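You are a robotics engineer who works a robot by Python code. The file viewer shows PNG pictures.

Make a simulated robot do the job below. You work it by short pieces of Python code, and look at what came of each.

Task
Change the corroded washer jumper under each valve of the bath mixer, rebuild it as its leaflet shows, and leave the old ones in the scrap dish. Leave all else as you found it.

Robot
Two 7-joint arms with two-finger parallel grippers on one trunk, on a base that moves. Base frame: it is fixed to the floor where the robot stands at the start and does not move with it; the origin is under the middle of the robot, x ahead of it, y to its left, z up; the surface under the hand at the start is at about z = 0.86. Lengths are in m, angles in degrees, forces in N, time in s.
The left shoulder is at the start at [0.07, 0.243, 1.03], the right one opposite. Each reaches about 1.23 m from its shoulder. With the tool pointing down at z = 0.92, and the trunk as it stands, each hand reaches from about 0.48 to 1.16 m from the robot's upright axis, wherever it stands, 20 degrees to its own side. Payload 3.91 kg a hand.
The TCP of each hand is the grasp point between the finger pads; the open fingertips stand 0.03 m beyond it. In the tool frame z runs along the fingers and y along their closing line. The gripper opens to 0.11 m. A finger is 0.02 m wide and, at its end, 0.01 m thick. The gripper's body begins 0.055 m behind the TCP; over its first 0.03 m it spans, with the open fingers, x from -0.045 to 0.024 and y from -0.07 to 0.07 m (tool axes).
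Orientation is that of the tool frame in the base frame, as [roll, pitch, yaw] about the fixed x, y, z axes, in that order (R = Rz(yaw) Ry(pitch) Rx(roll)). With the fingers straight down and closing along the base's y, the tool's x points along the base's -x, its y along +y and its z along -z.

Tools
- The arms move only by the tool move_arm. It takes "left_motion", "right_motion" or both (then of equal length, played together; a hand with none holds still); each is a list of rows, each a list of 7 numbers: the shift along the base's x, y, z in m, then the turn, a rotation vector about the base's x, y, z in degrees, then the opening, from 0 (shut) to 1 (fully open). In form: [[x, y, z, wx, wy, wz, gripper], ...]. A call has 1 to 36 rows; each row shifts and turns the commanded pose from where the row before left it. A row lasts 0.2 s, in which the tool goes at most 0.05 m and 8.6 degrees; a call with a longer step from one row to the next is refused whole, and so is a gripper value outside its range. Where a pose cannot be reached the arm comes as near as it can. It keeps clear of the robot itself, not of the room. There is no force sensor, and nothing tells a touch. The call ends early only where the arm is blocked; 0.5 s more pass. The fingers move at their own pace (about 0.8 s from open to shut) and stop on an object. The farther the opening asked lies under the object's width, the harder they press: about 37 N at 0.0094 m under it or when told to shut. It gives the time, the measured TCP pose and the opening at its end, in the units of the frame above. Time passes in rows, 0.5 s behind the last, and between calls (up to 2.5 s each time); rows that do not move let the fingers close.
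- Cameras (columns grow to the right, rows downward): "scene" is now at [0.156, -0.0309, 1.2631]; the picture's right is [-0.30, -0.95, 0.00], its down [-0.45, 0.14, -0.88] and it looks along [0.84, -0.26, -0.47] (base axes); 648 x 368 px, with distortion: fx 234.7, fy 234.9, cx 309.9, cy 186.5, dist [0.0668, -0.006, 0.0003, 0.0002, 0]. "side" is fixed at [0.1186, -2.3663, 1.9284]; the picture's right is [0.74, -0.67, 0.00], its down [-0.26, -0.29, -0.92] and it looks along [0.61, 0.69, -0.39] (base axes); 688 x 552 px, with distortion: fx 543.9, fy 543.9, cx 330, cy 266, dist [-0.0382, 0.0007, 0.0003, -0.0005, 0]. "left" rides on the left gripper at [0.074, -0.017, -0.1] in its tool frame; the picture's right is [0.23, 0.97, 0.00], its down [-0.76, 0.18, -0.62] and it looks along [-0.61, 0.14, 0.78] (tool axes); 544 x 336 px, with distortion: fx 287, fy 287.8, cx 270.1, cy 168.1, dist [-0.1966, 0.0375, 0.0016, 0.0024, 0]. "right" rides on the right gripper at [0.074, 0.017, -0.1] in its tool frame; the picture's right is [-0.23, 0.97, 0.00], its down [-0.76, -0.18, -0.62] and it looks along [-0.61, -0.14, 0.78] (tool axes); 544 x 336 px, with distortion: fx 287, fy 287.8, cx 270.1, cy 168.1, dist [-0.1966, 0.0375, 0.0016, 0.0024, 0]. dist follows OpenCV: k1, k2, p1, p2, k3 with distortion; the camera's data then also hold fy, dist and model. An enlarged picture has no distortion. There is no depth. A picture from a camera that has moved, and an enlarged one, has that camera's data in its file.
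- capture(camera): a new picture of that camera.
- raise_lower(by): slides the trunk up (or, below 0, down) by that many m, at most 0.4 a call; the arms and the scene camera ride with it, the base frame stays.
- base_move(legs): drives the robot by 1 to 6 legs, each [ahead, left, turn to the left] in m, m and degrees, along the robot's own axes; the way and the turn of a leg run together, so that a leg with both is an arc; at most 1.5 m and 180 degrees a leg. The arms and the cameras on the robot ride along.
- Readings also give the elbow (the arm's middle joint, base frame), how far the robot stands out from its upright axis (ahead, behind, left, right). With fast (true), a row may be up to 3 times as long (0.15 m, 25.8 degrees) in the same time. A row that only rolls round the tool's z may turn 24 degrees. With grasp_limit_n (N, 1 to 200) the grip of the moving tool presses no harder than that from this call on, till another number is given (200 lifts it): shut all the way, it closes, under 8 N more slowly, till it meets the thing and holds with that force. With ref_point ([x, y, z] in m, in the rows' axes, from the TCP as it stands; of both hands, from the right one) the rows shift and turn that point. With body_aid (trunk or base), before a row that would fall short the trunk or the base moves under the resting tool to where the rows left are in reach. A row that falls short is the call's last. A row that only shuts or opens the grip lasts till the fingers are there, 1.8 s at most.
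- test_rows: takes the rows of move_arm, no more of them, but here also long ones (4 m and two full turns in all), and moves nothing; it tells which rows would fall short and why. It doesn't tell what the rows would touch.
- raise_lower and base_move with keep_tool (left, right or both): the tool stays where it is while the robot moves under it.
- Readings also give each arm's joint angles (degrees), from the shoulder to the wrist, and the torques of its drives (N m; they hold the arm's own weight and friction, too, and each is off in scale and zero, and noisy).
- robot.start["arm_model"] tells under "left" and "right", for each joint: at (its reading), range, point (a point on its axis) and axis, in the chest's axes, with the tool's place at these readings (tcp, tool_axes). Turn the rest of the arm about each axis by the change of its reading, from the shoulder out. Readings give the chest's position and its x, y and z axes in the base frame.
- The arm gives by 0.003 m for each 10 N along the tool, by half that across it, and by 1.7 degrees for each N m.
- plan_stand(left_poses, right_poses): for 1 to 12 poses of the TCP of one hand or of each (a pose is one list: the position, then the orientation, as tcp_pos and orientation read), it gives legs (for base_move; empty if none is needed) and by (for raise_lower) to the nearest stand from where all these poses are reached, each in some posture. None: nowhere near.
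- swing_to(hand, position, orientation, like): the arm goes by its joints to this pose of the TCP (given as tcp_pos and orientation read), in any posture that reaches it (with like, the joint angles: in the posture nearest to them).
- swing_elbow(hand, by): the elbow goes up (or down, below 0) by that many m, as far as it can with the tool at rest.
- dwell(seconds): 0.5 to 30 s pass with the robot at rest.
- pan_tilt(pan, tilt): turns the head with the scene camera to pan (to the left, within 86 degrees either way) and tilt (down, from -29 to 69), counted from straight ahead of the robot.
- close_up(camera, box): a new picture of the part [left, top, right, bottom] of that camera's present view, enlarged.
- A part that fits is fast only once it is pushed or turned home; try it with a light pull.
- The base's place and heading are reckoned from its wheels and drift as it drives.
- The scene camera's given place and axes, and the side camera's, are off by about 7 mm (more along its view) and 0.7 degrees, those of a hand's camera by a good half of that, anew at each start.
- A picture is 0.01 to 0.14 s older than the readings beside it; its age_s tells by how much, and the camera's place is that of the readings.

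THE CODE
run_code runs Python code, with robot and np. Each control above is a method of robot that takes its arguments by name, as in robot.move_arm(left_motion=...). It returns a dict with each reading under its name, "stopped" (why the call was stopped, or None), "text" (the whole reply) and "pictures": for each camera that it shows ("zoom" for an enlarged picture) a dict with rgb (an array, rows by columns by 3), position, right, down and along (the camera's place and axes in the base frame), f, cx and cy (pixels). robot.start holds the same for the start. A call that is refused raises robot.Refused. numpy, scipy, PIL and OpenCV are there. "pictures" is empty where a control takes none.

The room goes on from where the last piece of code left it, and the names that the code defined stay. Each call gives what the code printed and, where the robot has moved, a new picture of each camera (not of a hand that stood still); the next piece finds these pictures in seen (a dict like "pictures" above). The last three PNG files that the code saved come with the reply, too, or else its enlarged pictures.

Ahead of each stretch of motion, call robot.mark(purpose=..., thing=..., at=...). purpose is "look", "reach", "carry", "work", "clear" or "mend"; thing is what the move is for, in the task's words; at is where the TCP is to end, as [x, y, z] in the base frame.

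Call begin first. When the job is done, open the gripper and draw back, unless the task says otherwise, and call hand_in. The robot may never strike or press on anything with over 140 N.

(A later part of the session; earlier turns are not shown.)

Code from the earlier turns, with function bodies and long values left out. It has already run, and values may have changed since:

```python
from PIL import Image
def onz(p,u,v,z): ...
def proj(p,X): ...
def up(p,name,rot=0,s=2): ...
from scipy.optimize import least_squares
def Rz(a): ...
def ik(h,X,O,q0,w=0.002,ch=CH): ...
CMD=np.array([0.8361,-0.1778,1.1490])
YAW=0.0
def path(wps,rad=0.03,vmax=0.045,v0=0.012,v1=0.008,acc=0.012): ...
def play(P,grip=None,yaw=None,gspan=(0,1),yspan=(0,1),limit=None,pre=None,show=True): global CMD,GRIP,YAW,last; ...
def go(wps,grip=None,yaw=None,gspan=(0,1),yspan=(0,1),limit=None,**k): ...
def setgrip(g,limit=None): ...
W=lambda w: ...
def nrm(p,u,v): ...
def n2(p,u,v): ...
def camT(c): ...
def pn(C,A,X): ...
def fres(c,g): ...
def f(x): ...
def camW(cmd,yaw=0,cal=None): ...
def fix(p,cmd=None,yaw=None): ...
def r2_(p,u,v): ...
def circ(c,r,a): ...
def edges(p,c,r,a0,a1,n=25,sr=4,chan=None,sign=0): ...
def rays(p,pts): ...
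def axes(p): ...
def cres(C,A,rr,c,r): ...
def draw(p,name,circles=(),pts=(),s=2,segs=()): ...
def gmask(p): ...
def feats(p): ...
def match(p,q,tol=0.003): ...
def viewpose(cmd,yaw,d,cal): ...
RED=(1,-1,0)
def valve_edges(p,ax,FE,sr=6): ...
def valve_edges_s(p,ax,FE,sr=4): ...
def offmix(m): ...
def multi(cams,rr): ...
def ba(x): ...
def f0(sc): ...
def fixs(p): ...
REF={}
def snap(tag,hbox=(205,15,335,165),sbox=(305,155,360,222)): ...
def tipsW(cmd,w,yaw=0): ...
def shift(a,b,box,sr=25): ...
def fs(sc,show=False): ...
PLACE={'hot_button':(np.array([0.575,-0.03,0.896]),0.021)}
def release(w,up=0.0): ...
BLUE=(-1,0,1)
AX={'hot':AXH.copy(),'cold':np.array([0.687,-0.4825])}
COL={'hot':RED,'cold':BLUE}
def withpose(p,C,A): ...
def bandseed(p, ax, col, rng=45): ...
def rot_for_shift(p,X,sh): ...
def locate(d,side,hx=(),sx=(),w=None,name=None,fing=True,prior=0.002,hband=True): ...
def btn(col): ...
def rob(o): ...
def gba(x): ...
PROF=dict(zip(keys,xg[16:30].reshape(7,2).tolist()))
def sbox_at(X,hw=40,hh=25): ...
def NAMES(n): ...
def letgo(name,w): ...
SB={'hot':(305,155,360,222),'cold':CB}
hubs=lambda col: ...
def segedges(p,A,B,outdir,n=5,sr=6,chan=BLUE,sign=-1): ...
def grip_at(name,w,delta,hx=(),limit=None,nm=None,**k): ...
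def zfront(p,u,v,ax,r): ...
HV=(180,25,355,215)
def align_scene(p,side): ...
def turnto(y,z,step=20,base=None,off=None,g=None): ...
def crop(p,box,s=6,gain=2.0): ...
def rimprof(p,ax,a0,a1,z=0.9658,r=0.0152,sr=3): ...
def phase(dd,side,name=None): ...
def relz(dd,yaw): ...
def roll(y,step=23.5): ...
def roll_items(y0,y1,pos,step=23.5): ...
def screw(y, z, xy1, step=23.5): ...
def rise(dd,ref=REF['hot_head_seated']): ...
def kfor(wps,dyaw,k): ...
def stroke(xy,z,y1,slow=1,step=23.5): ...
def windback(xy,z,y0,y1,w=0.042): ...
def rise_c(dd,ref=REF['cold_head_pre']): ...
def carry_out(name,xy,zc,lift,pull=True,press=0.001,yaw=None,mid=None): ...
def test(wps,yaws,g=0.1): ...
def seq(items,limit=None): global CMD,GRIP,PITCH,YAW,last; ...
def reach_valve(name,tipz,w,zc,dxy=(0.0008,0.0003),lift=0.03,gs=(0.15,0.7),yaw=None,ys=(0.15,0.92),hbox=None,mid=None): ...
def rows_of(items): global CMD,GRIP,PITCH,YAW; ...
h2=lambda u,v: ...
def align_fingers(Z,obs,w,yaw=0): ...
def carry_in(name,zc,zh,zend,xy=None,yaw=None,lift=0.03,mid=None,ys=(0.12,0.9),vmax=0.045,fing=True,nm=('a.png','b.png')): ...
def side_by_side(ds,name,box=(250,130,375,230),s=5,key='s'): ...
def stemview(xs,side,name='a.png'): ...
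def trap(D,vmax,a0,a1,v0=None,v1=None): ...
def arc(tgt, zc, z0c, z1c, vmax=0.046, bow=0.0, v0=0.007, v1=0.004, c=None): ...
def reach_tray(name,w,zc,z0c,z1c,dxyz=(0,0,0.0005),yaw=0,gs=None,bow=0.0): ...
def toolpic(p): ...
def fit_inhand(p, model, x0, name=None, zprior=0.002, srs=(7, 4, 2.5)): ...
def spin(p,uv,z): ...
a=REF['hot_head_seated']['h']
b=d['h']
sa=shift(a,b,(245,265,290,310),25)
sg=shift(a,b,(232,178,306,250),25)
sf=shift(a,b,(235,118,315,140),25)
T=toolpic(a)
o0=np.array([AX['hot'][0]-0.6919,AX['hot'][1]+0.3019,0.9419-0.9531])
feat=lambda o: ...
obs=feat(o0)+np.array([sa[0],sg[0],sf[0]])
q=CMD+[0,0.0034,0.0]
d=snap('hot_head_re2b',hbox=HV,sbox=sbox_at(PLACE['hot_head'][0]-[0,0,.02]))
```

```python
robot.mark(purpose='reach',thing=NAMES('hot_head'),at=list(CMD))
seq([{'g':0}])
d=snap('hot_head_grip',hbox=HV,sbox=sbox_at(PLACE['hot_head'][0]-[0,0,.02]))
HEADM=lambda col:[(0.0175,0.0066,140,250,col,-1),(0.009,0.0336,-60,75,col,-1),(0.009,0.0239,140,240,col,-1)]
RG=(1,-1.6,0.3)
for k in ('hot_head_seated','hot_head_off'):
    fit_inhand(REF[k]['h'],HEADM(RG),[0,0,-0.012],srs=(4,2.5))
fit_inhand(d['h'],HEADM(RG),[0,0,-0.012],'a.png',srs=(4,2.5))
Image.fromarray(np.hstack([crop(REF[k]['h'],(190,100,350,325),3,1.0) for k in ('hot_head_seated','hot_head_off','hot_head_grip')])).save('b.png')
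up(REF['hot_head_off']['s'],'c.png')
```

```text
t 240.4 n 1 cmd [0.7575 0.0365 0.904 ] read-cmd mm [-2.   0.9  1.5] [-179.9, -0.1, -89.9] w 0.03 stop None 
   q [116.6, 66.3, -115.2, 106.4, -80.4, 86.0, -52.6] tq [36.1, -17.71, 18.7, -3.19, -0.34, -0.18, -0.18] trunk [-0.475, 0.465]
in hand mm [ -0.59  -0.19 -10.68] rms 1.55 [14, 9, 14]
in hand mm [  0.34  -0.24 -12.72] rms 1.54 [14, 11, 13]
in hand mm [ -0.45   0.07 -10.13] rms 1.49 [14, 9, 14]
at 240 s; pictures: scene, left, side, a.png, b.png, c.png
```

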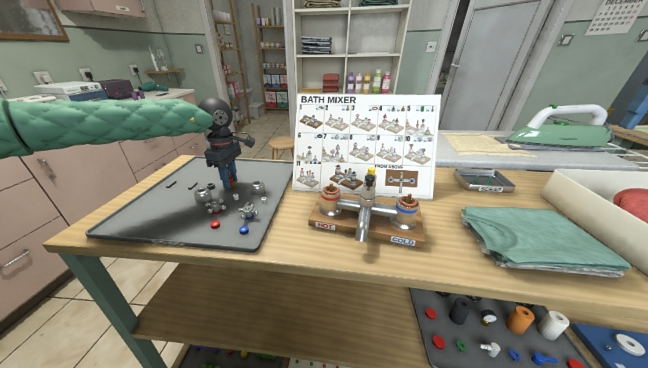

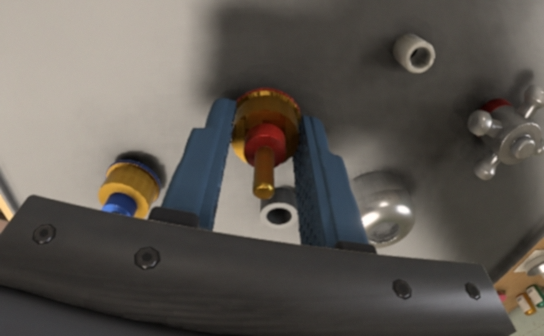

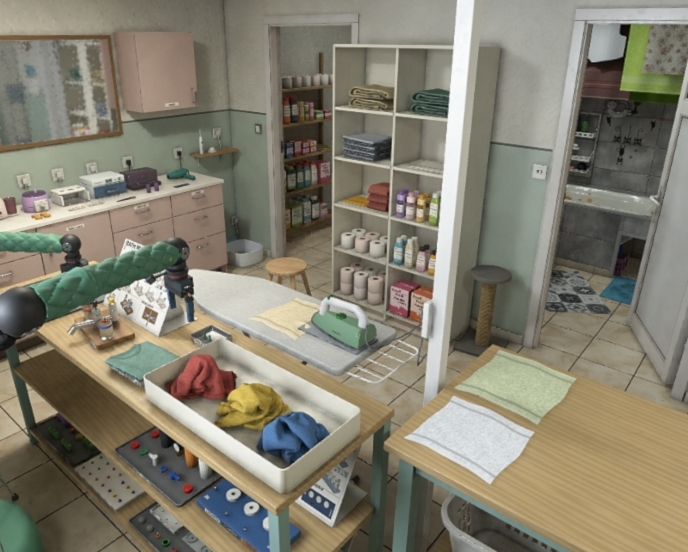

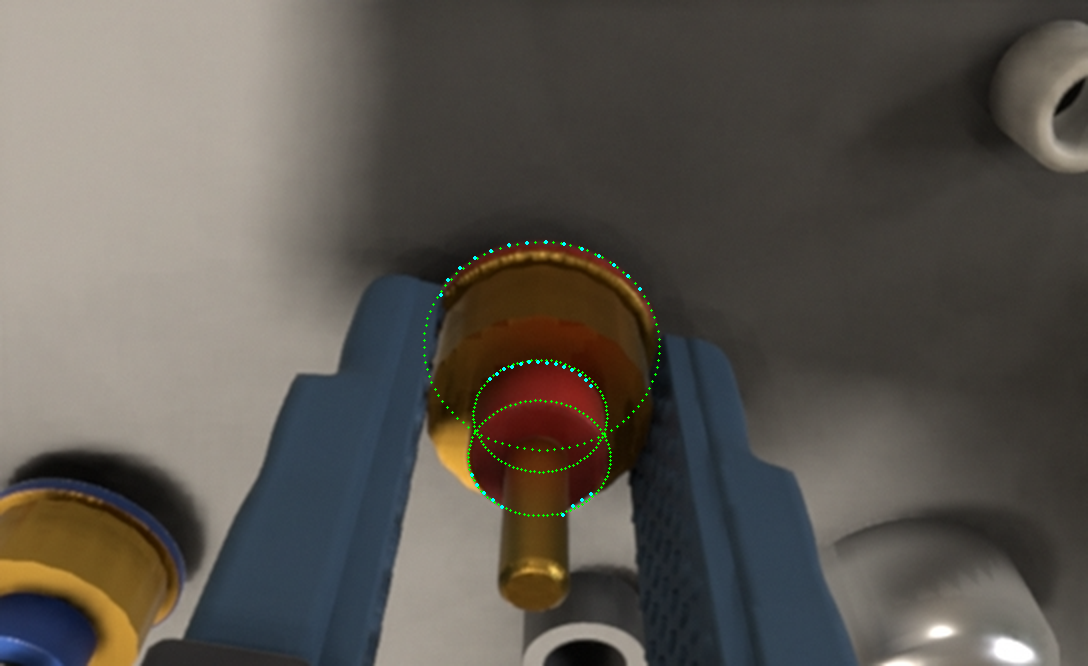

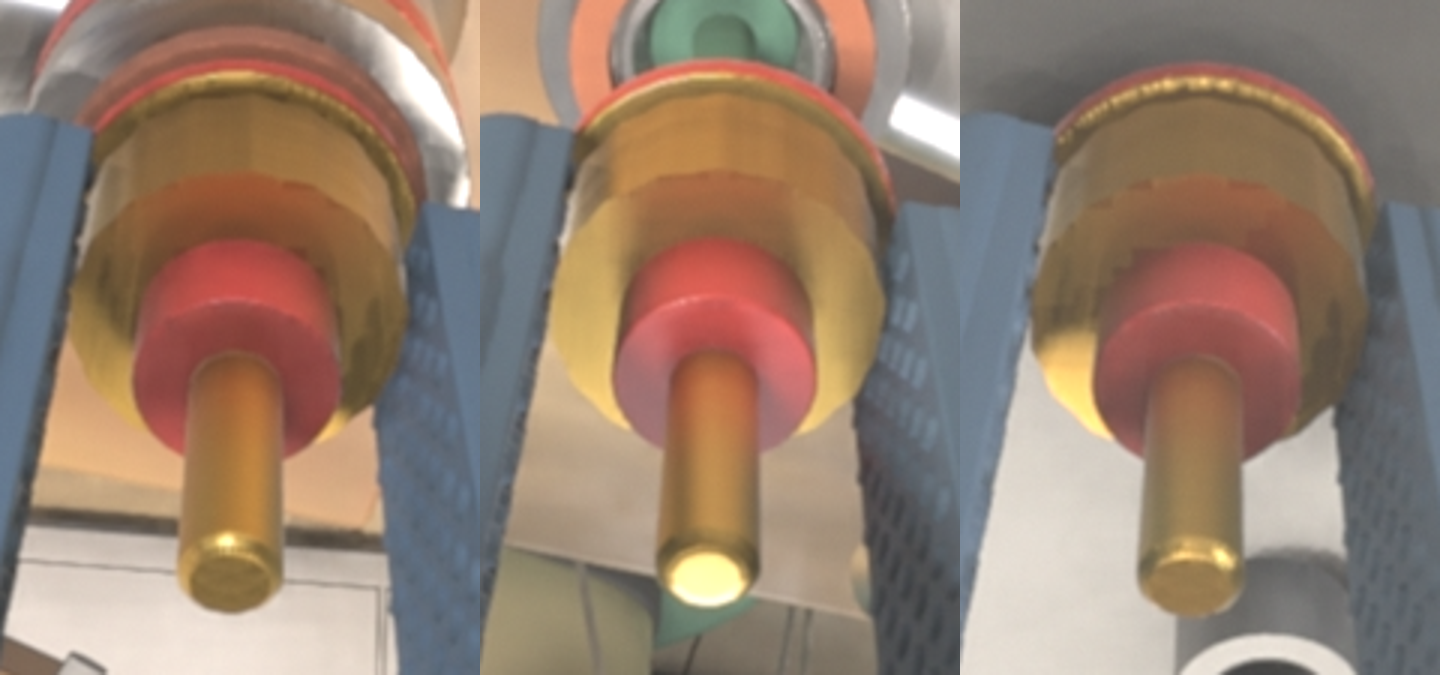

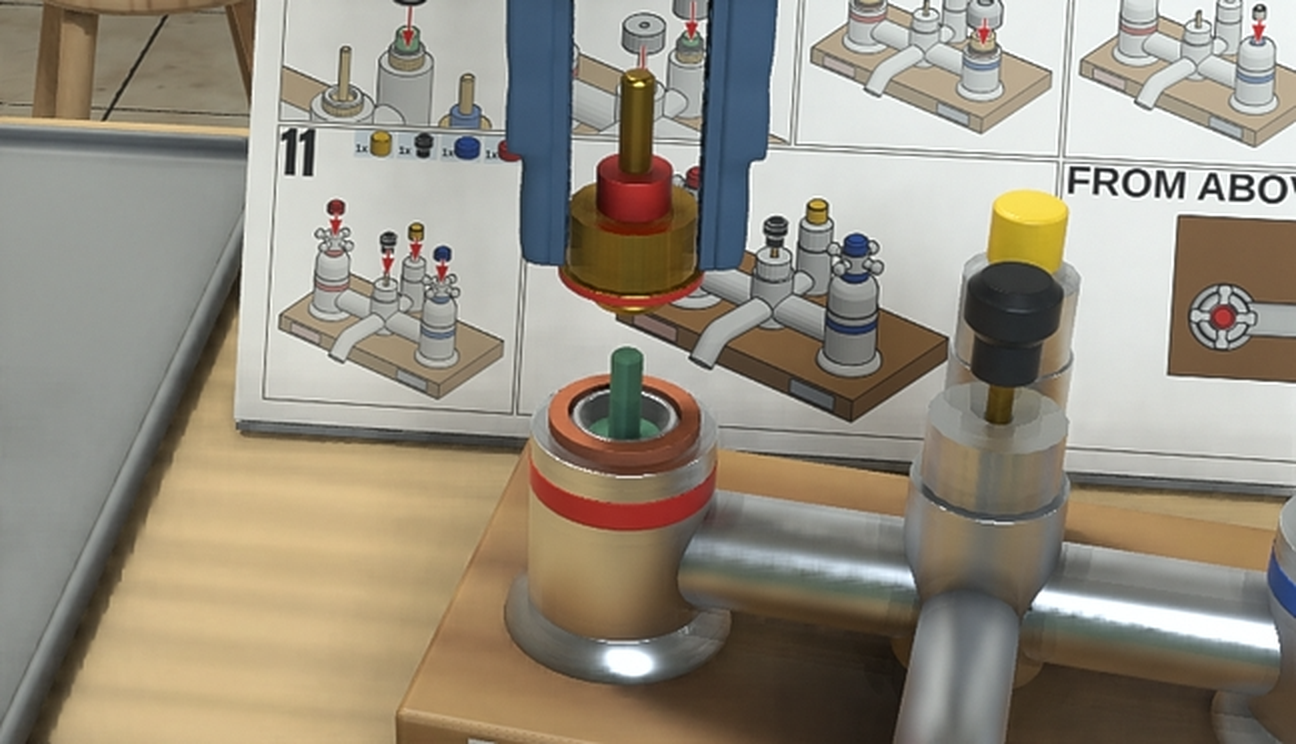

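```python
def carry_arc(name,zc,z0c,z1c,zh,zend,xy,yaw=None,ys=None,vmax=0.046):
    side=name.split('_')[0]; yaw=YAW if yaw is None else yaw
    robot.mark(purpose='carry',thing=NAMES(name),at=[*xy,zend])
    while True:
        P,sp=arc([*xy,zh],zc,z0c,z1c,vmax=vmax,v0=0.006); y_=ys or (max(sp[0]-0.1,0.08),1)
        if len(P)*(y_[1]-y_[0])*8.4>=abs(yaw-YAW): break
        vmax*=0.95
    seq([{'P':P,'yaw':yaw,'ys':y_}])
    return snap(name+'_hover',hbox=HV,sbox=SB[side])
d=carry_arc('hot_head',1.04,0.95,1.018,1.0095,0.9885,(0.6912,-0.3020),yaw=190)
up(d['h'],'a.png'); up(d['s'],'b.png')
```

```text
t 245.3 n 19 cmd [ 0.6912 -0.302   1.0095] read-cmd mm [-1.2  0.   1. ] [179.9, 0.2, 10.5] w 0.03 stop None 
   q [128.4, 38.7, -115.9, 115.6, -63.6, 77.9, 77.6] tq [39.29, -10.46, 17.69, -6.47, -0.2, 0.24, -0.06] trunk [-0.475, 0.465]
at 245 s; pictures: scene, left, side, a.png, b.png
```

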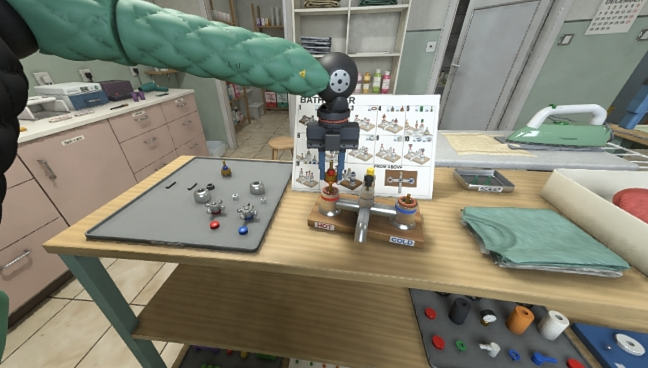

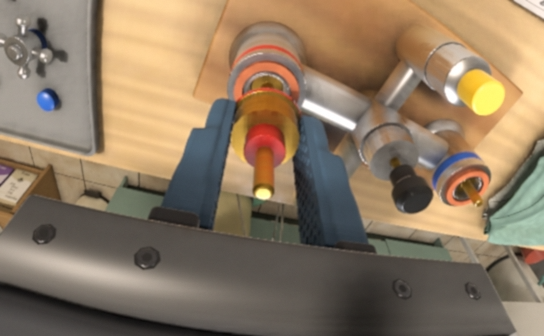

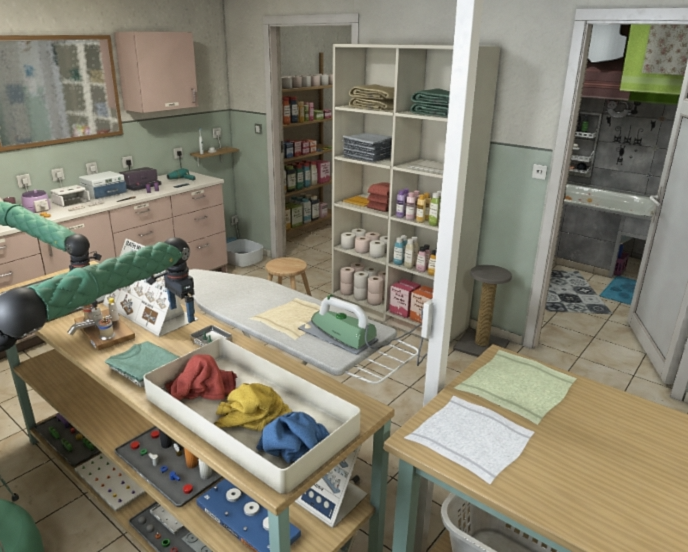

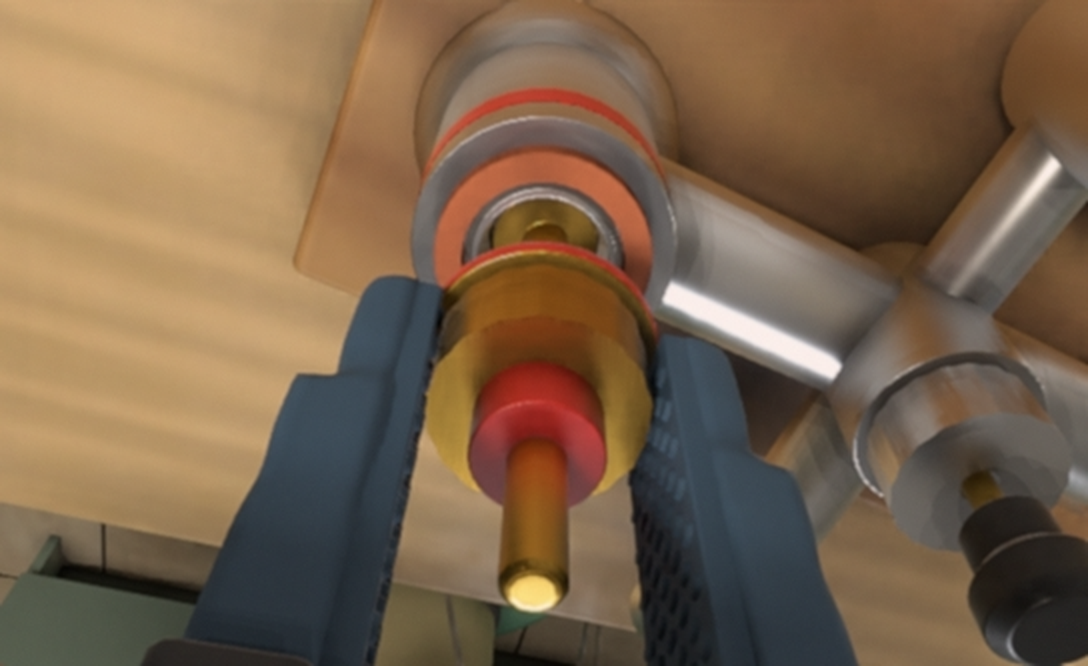

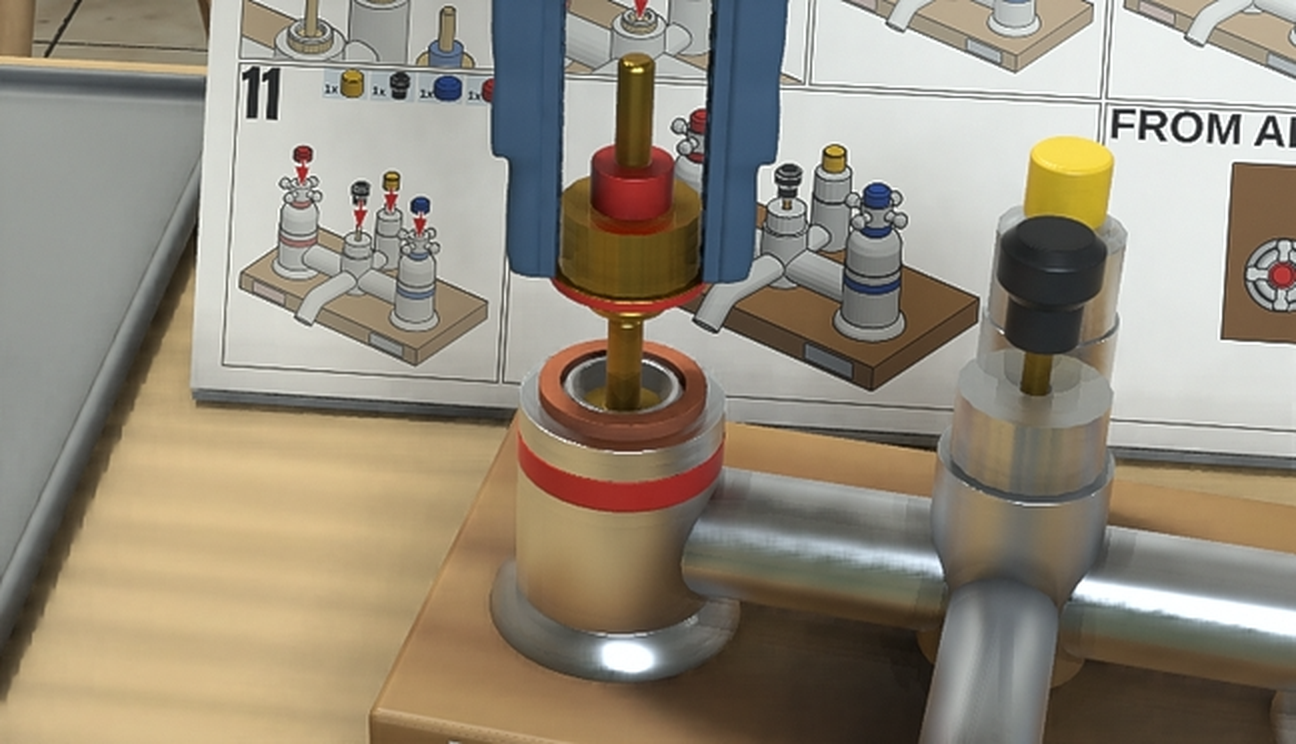

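```python
def fit_part(d,side,mh,ms,x0,name=None,srs=(6,4,2.5),fing=False):
    # mh, ms: circles of the part (r, z over its bottom, a0, a1 from the direction of the camera, chan, sign)
    locate(d,side,fing=fing); x=np.array(x0,float); cams=[(d['H'],mh),(d['S'],ms)]
    for sr in srs:
        EE=[]
        for p,m in cams:
            a=np.degrees(np.arctan2(*(np.array(p['position'])[:2]-x[:2])[::-1]))
            EE.append([np.reshape(edges(p,(x[0],x[1],x[2]+z),r,a+a0,a+a1,14,sr,ch,sg),(-1,2)) for r,z,a0,a1,ch,sg in m])
        def f(v):
            o=[]
            for (p,m),E,sg in zip(cams,EE,(0.0009,0.0004)):
                C=np.array(p['position']); A=np.array([p['right'],p['down'],p['along']]).T
                o+=[cres(C,A,rays(p,e),(v[0],v[1],v[2]+z),r)/sg for e,(r,z,*_) in zip(E,m) if len(e)]
            o=np.concatenate(o); return np.r_[np.sign(o)*np.sqrt(2*np.log1p(o**2/2)),(v-x0)/0.01]
        s=least_squares(f,x,x_scale=.001); x=s.x
    print('part-axis mm',((x[:2]-AX[side])*1e3).round(2),'bottom z %.4f'%x[2],'rms %.2f'%np.sqrt(np.mean(s.fun**2)),[[len(e) for e in E] for E in EE])
    if name:
        for (p,m),E,n in zip(cams,EE,name): draw(p,n,[((x[0],x[1],x[2]+z),r) for r,z,*_ in m],E)
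    d['part']=x; return x
HM_H=lambda c:[(0.0175,0.0066,-50,50,c,-1),(0.0089,0.0239,-50,50,c,-1),(0.0089,0.0336,115,150,c,-1),(0.0089,0.0336,-150,-115,c,-1)]
HM_S=lambda c:[(0.0175,0.0066,-65,65,c,-1),(0.0089,0.0239,-60,60,c,-1),(0.0089,0.0336,100,145,c,-1),(0.0089,0.0336,-145,-100,c,-1)]
x=fit_part(d,'hot',HM_H(RG),HM_S(RG),[0.6912,-0.3025,0.9695],('a.png','b.png'))
x=fit_part(REF['hot_head_seated'],'hot',HM_H(RG)[1:],HM_S(RG)[1:],[0.6912,-0.3022,0.9419],srs=(3,2.5))
```

```text
tip-axis mm [-2.18 -0.95] tip z 0.9789 dev mm [-2.2  -1.09 -0.55] rot [-0.01  0.02 -0.  ] rms 0.42 nf [0, 0]
part-axis mm [-1.11 -0.51] bottom z 0.9702 rms 1.09 [[14, 14, 14, 2], [14, 14, 14, 14]]
tip-axis mm [1.   0.33] tip z 0.9522 dev mm [ 0.43  0.09 -0.79] rot [-0.02  0.03  0.  ] rms 0.34 nf [0, 0]
part-axis mm [-0.83 -0.23] bottom z 0.9431 rms 1.02 [[8, 14, 14], [14, 14, 14]]
at 245 s; pictures: a.png, b.png
```

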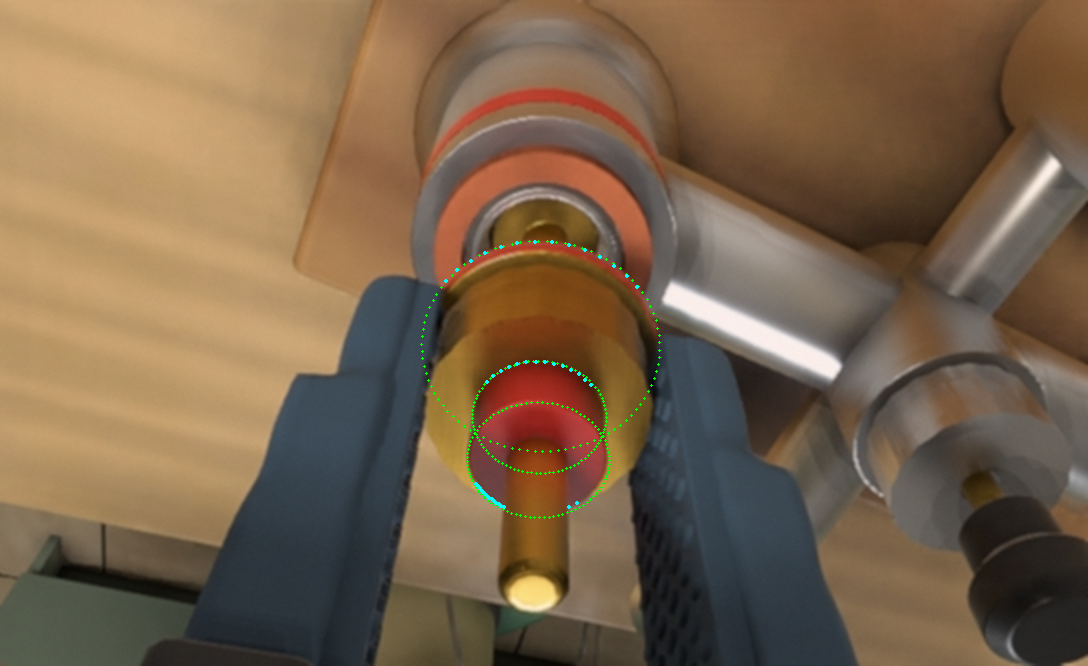

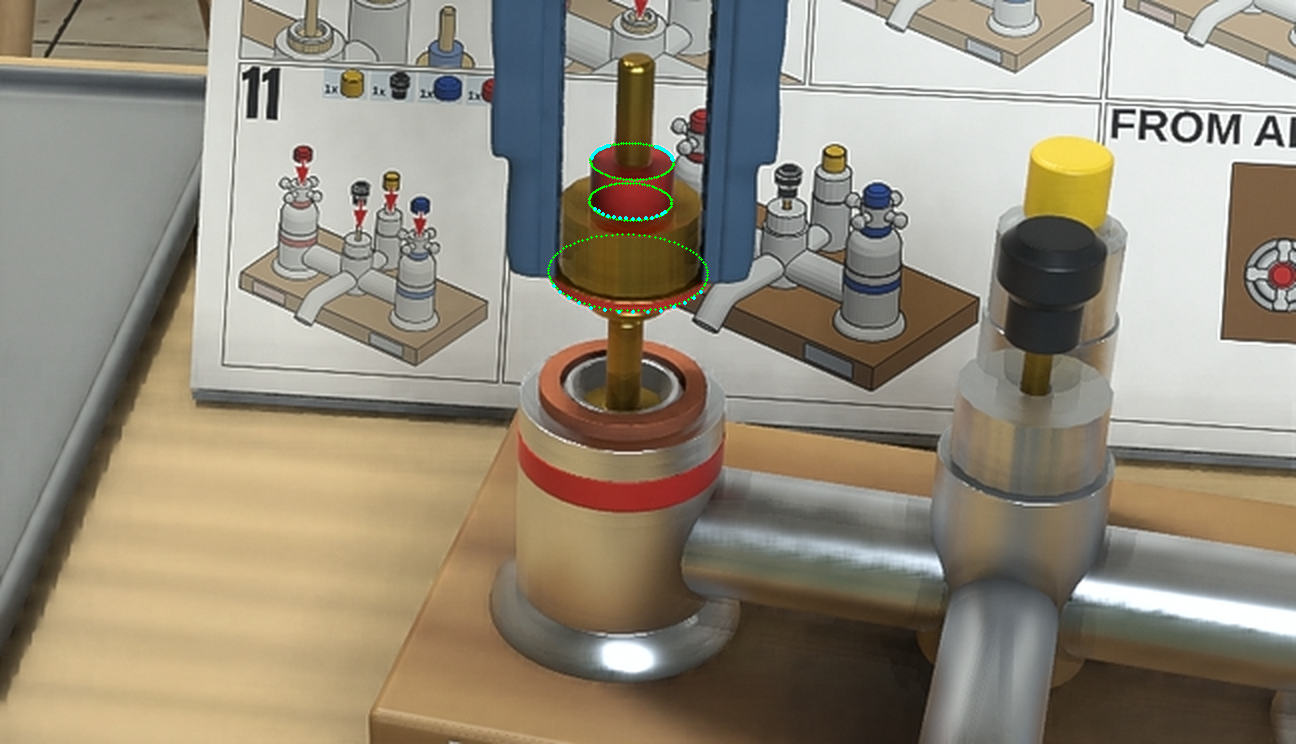

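```python
xy=CMD[:2]+[0.0007,0.0002]
seq([{'P':[np.r_[xy,z] for z in (1.0075,1.004,1.000)]}])
d=snap('hot_head_h2',hbox=HV,sbox=SB['hot']); x=fit_part(d,'hot',HM_H(RG),HM_S(RG),[0.6912,-0.3022,0.9605],('a.png','b.png'))
```

```text
t 246.3 n 3 cmd [ 0.6919 -0.3018  1.    ] read-cmd mm [-0.6 -0.3  0.2] [179.9, 0.2, 10.5] w 0.03 stop None 
   q [127.6, 38.7, -116.3, 115.8, -64.4, 77.3, 77.8] tq [40.84, -10.92, 17.09, -7.24, -0.35, -0.03, 0.07] trunk [-0.475, 0.465]
tip-axis mm [-0.45 -0.19] tip z 0.9685 dev mm [-1.17 -0.53 -1.49] rot [ 0.    0.02 -0.  ] rms 0.38 nf [0, 0]
part-axis mm [0.39 0.32] bottom z 0.9594 rms 1.19 [[14, 14, 14, 14], [14, 14, 14, 14]]
at 246 s; pictures: scene, left, side, a.png, b.png
```

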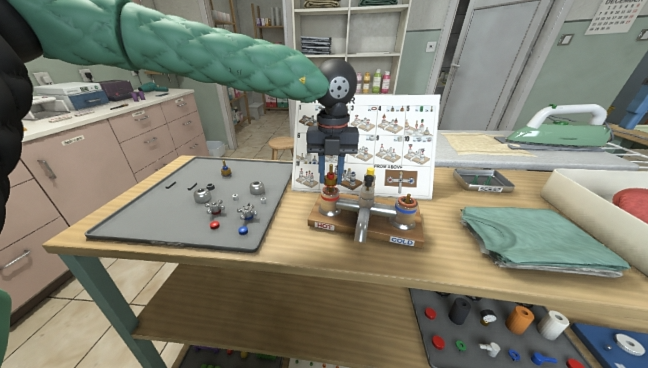

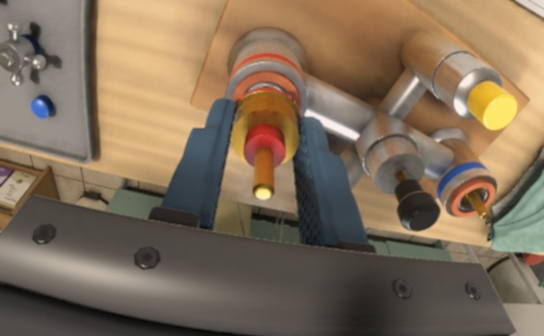

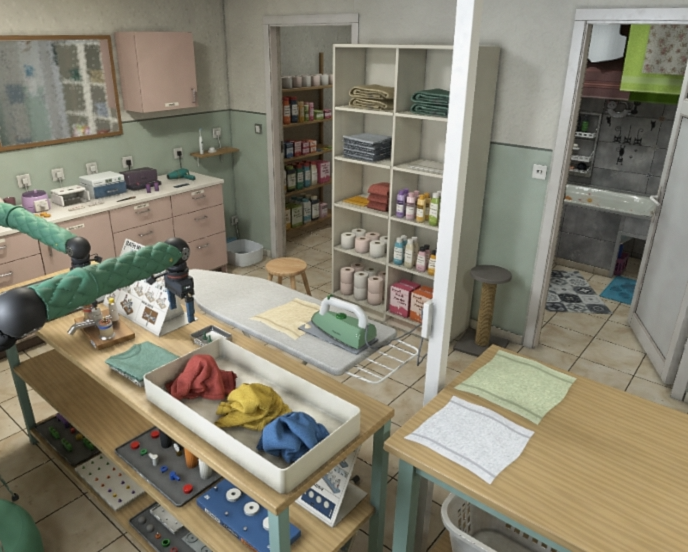

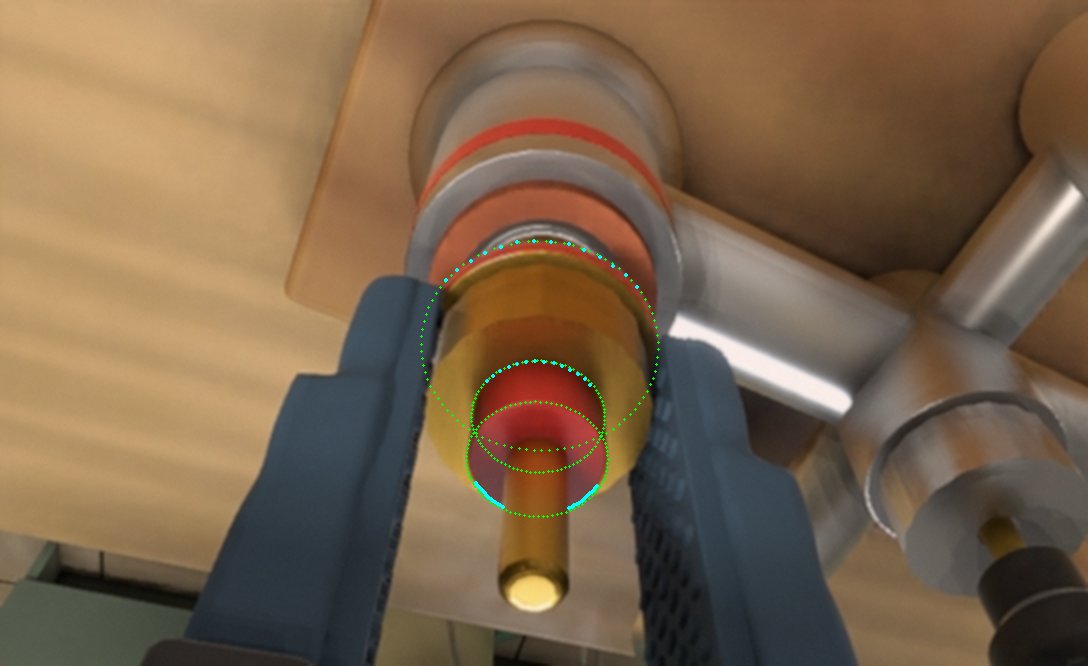

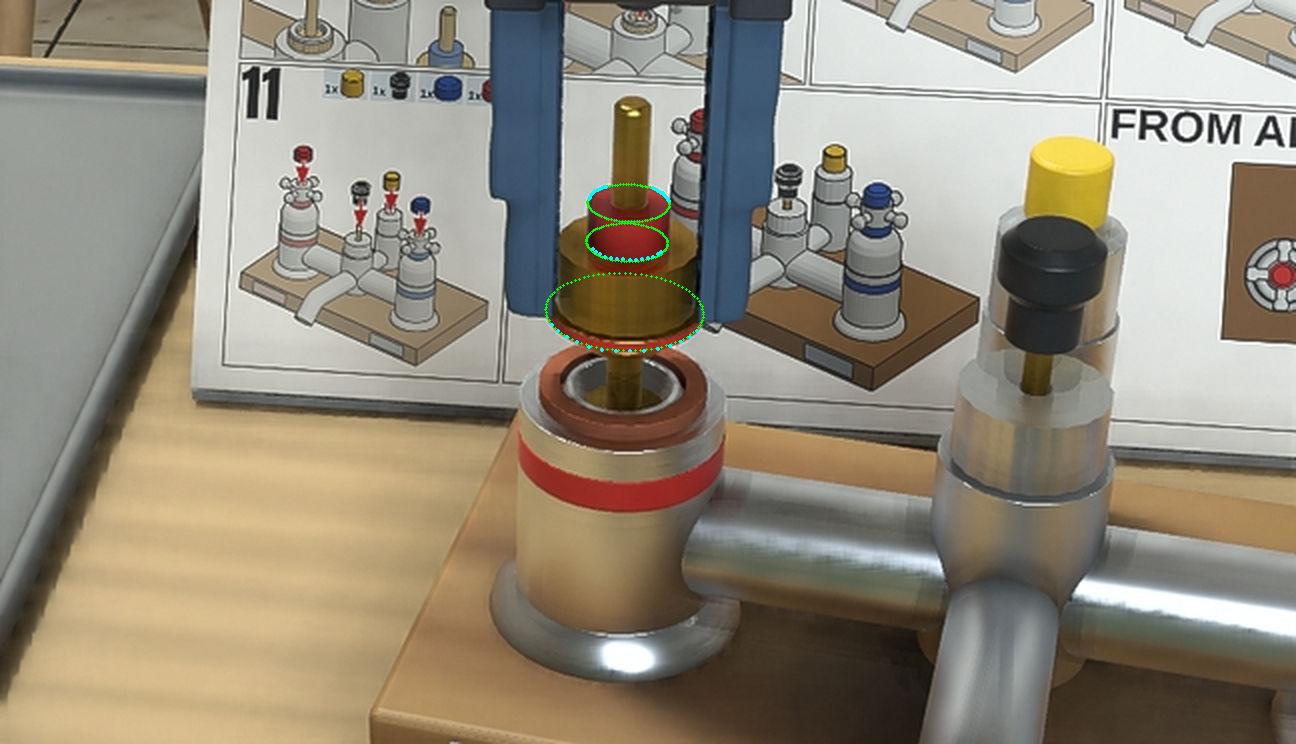

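```python
xy=np.array([0.6917,-0.3020])
seq([{'P':[np.r_[xy,z] for z in (0.996,0.991,0.988,0.9862)]}])
d=snap('hot_head_on',hbox=HV,sbox=SB['hot']); x=fit_part(d,'hot',HM_H(RG),HM_S(RG),[0.6912,-0.3022,0.948],('a.png','b.png'),srs=(3,2.5)); rise(d)
for k in ('hot_head_u1010','hot_head_u1100','hot_head_re2','hot_head_re3'):
    print(k,REF[k]['cmd'],REF[k]['h']['yaw']); 
```

```text
t 247.4 n 4 cmd [ 0.6917 -0.302   0.9862] read-cmd mm [-0.5  1.2  1.2] [180.0, 0.2, 10.5] w 0.03 stop None 
   q [127.5, 38.4, -117.3, 116.1, -64.9, 76.2, 77.9] tq [36.51, -11.86, 14.19, -6.92, -0.87, -0.05, -0.06] trunk [-0.475, 0.465]
tip-axis mm [-0.95 -0.5 ] tip z 0.9566 dev mm [-1.47 -0.64  0.37] rot [ 0.01 -0.01  0.  ] rms 0.32 nf [0, 0]
part-axis mm [-0.01  0.13] bottom z 0.9480 rms 0.99 [[14, 14, 6, 5], [14, 14, 14, 14]]
rise mm spindle 5.52 gland 5.15 dx 0.77 0.89855456 0.8945889
hot_head_u1010 [ 0.6915 -0.3024  0.9925] 100.0
hot_head_u1100 [ 0.6912 -0.3032  0.9932] 190.0
hot_head_re2 [ 0.6914 -0.3012  0.986 ] -50.0
hot_head_re3 [ 0.6912 -0.3012  0.9878] 0.0
at 247 s; pictures: scene, left, side, a.png, b.png
```

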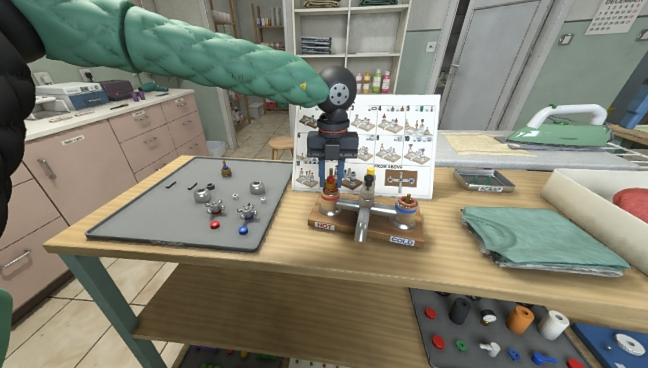

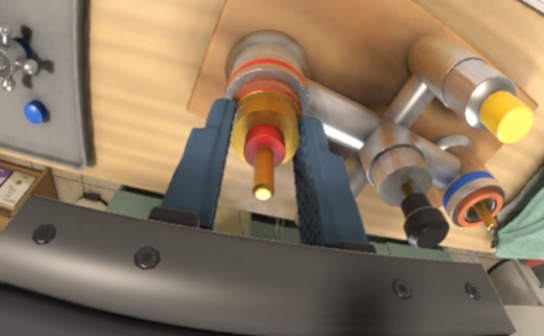

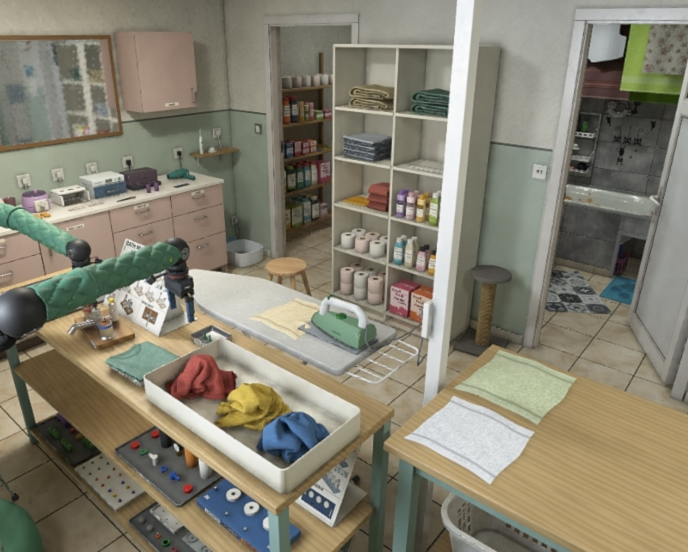

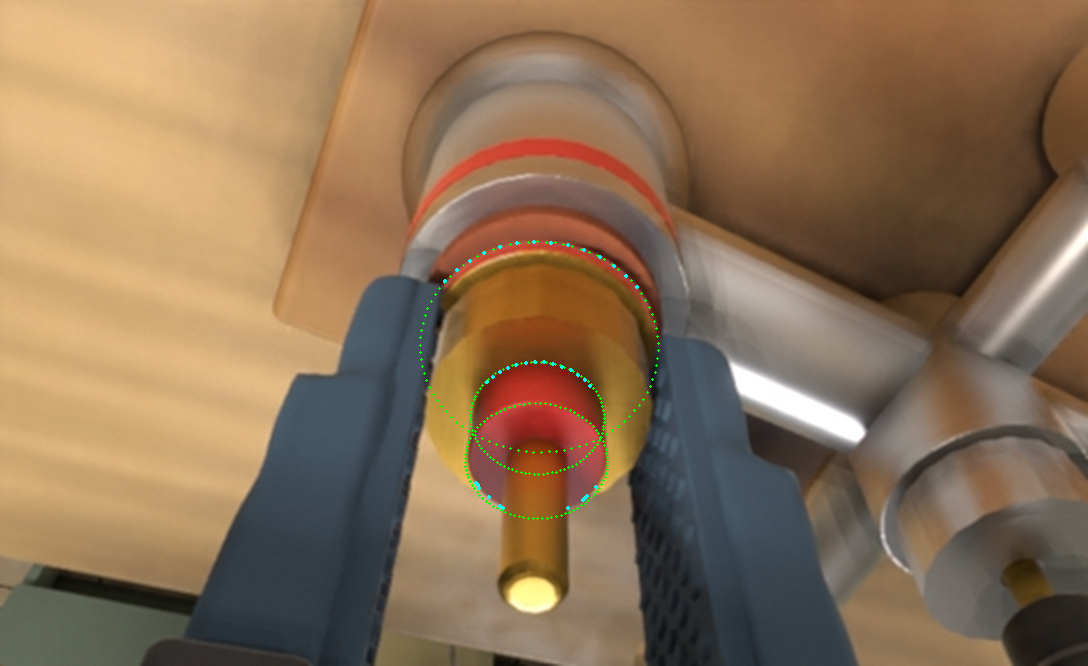

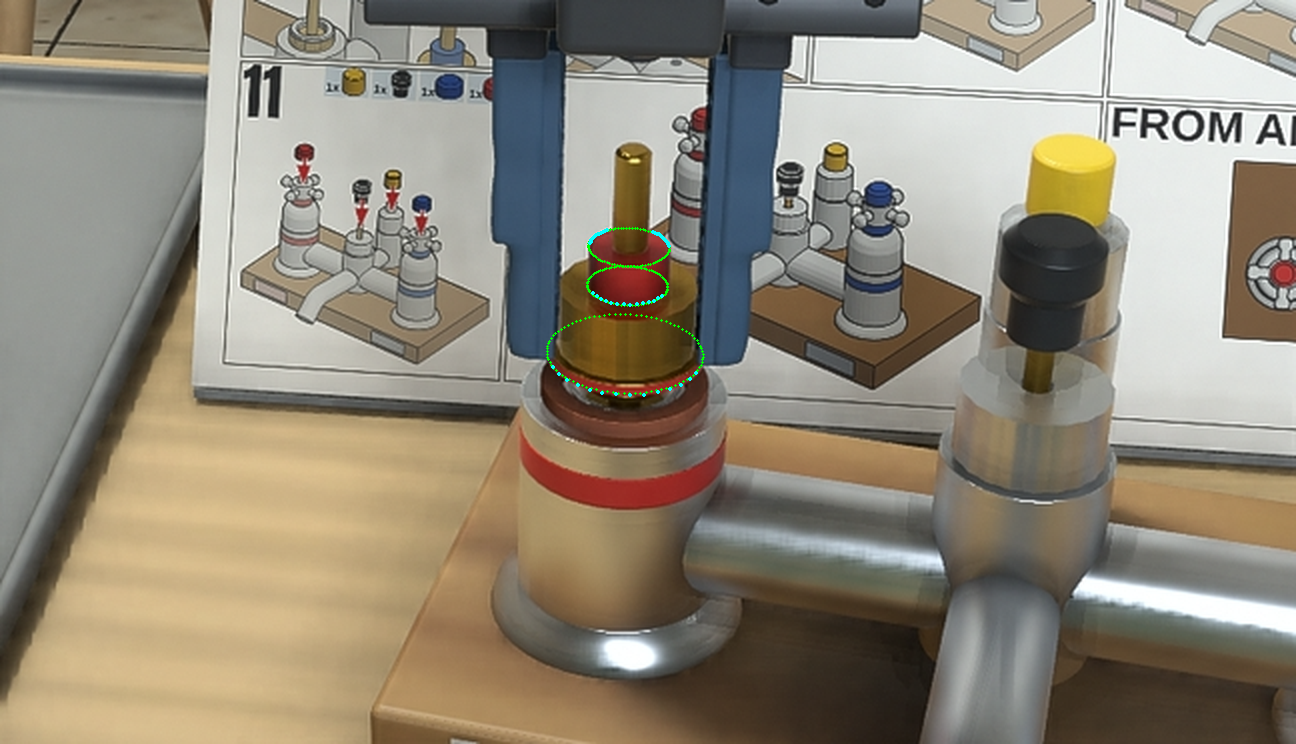

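```python
XYH=np.array([0.6915,-0.3017])
robot.mark(purpose='work',thing=NAMES('hot_head'),at=[*XYH,0.9815])
seq(stroke(XYH,0.9855,5))
d=snap('hot_head_c1',hbox=HV,sbox=SB['hot']); rise(d); locate(d,'hot',name=('a.png','b.png'))
```

```text
t 249.7 n 9 cmd [ 0.6915 -0.3017  0.9855] read-cmd mm [-0.6  1.2  2.6] [-180.0, 0.3, -174.8] w 0.03 stop None 
   q [111.6, 42.4, -97.9, 116.4, -73.5, 88.8, -102.3] tq [41.12, -7.36, 18.45, -1.85, 0.72, 0.78, 0.28] trunk [-0.475, 0.465]
rise mm spindle 4.66 gland 4.33 dx 0.48 0.8966009 0.9250983
tip-axis mm [0.56 0.34] tip z 0.9574 dev mm [ 0.3  -0.17  1.86] rot [-0.03  0.01  0.02] rms 0.43 nf [5, 5]
at 250 s; pictures: scene, left, side, a.png, b.png
```

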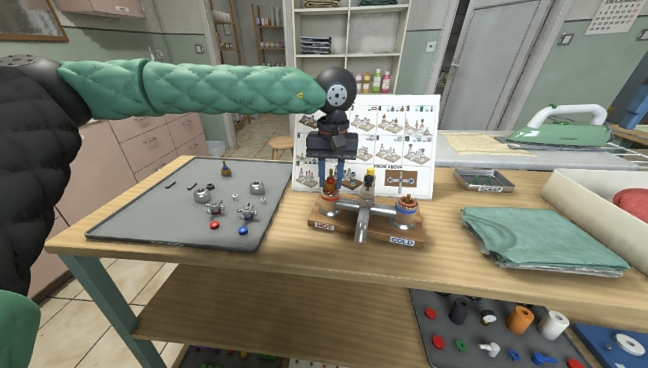

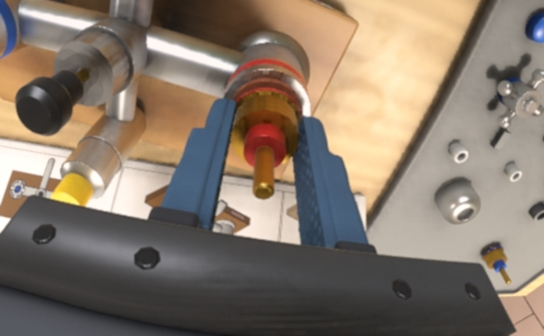

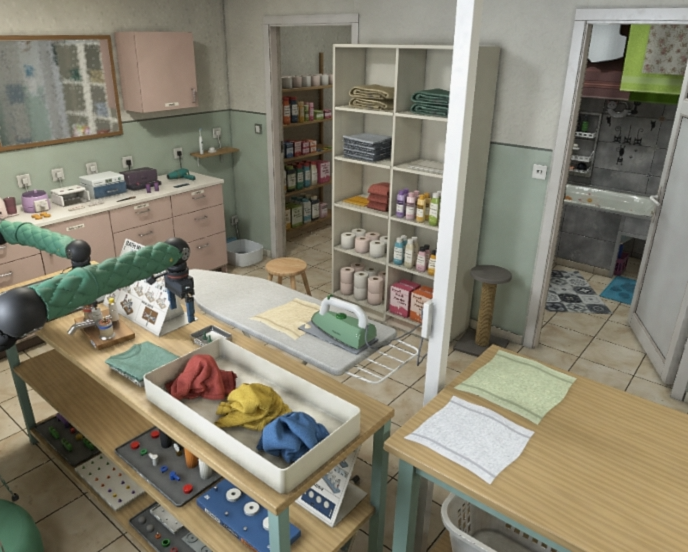

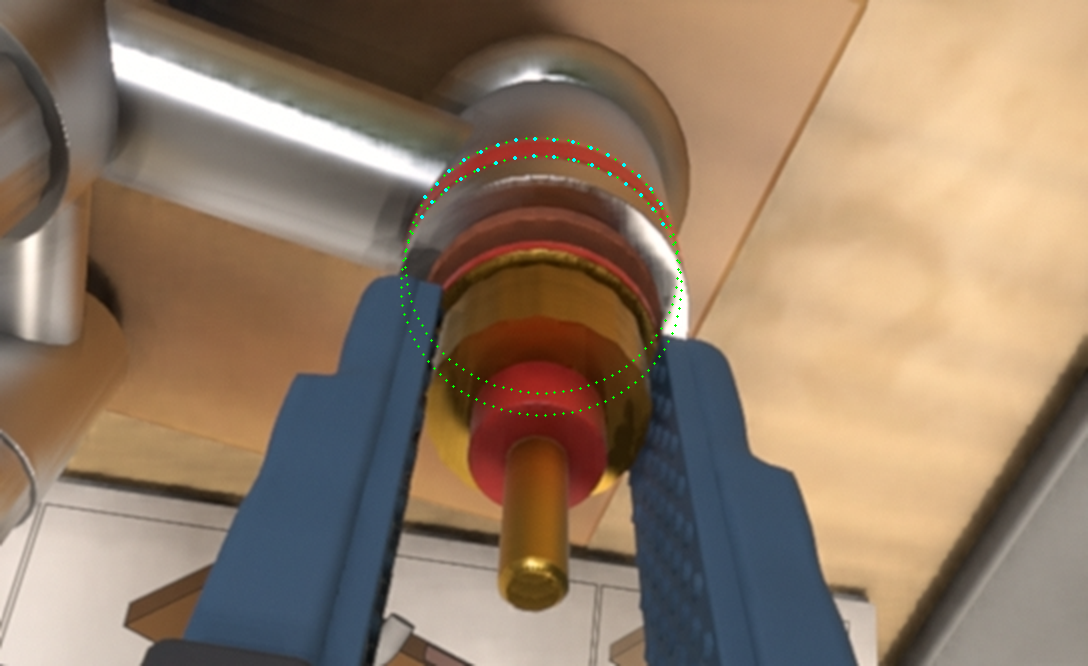

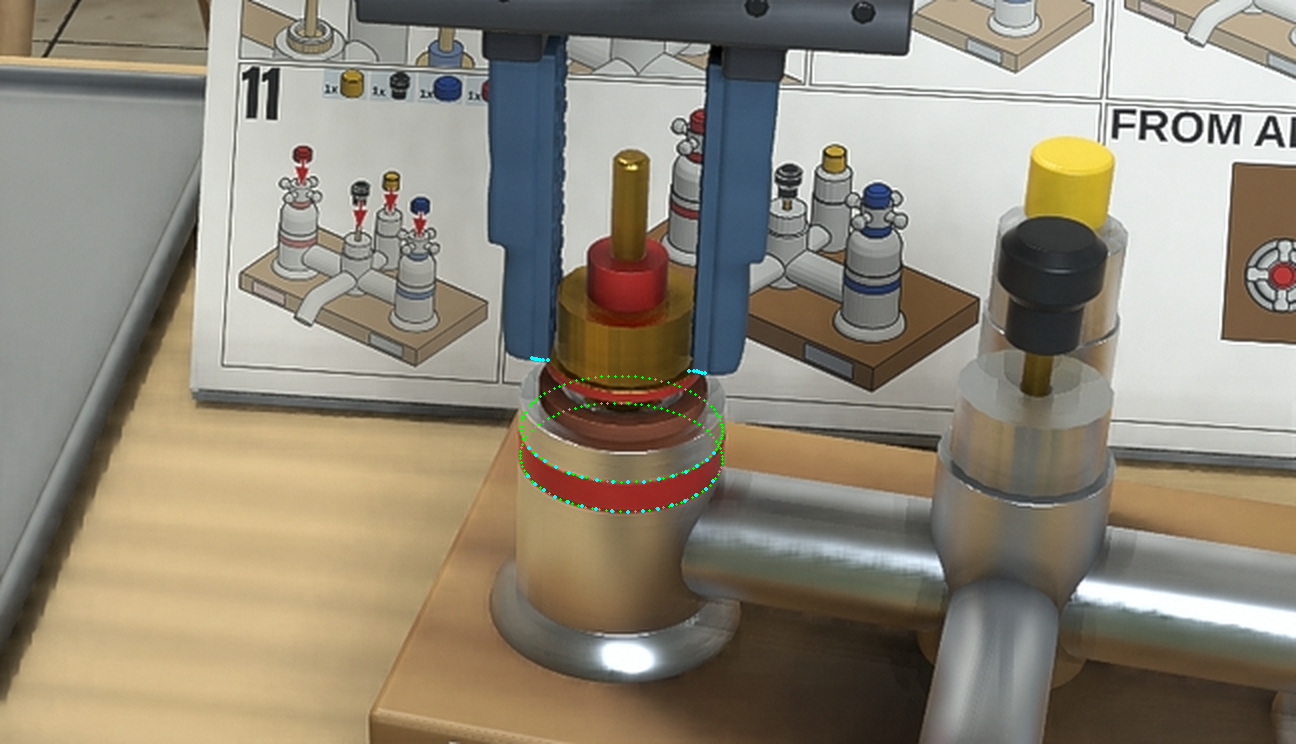

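```python
def wb(xy,z,y0,y1,w=0.042):
    q=np.r_[xy,z]; a=8*np.sign(y1-y0)
    return [{'g':W(w)},{'P':[q],'yaw':y0+a}]+roll_items(y0+a,y1-a,q,23.9)+[{'P':[q],'yaw':y1},{'g':0}]
def st(xy,z,y0,y1):
    q=np.r_[xy,z]; a=8*np.sign(y1-y0)
    return [{'P':[q],'yaw':y0+a}]+roll_items(y0+a,y1,q,23.9)
its=roll_items(5,-52,CMD.copy())+wb(XYH,0.989,-52,274)+st(XYH,0.9865,274,5)
print(len(rows_of(its)))
seq(its)
d=snap('hot_head_c2',hbox=HV,sbox=SB['hot']); rise(d); locate(d,'hot',name=('a.png','b.png'))
```

```text
32
t 257.3 n 32 cmd [ 0.6915 -0.3017  0.9865] read-cmd mm [-0.3  0.6  1.9] [-179.9, 0.0, -174.5] w 0.03 stop None 
   q [111.4, 42.4, -97.9, 116.3, -73.4, 88.8, -102.0] tq [39.5, -4.58, 15.21, -4.54, -0.96, 0.49, 0.15] trunk [-0.475, 0.465]
rise mm spindle 2.64 gland 2.68 dx 0.48 0.92000043 0.93356967
tip-axis mm [-0.64  0.17] tip z 0.9582 dev mm [-0.9  -0.35  1.67] rot [-0.03  0.01  0.02] rms 0.44 nf [5, 5]
at 257 s; pictures: scene, side, a.png, b.png
```

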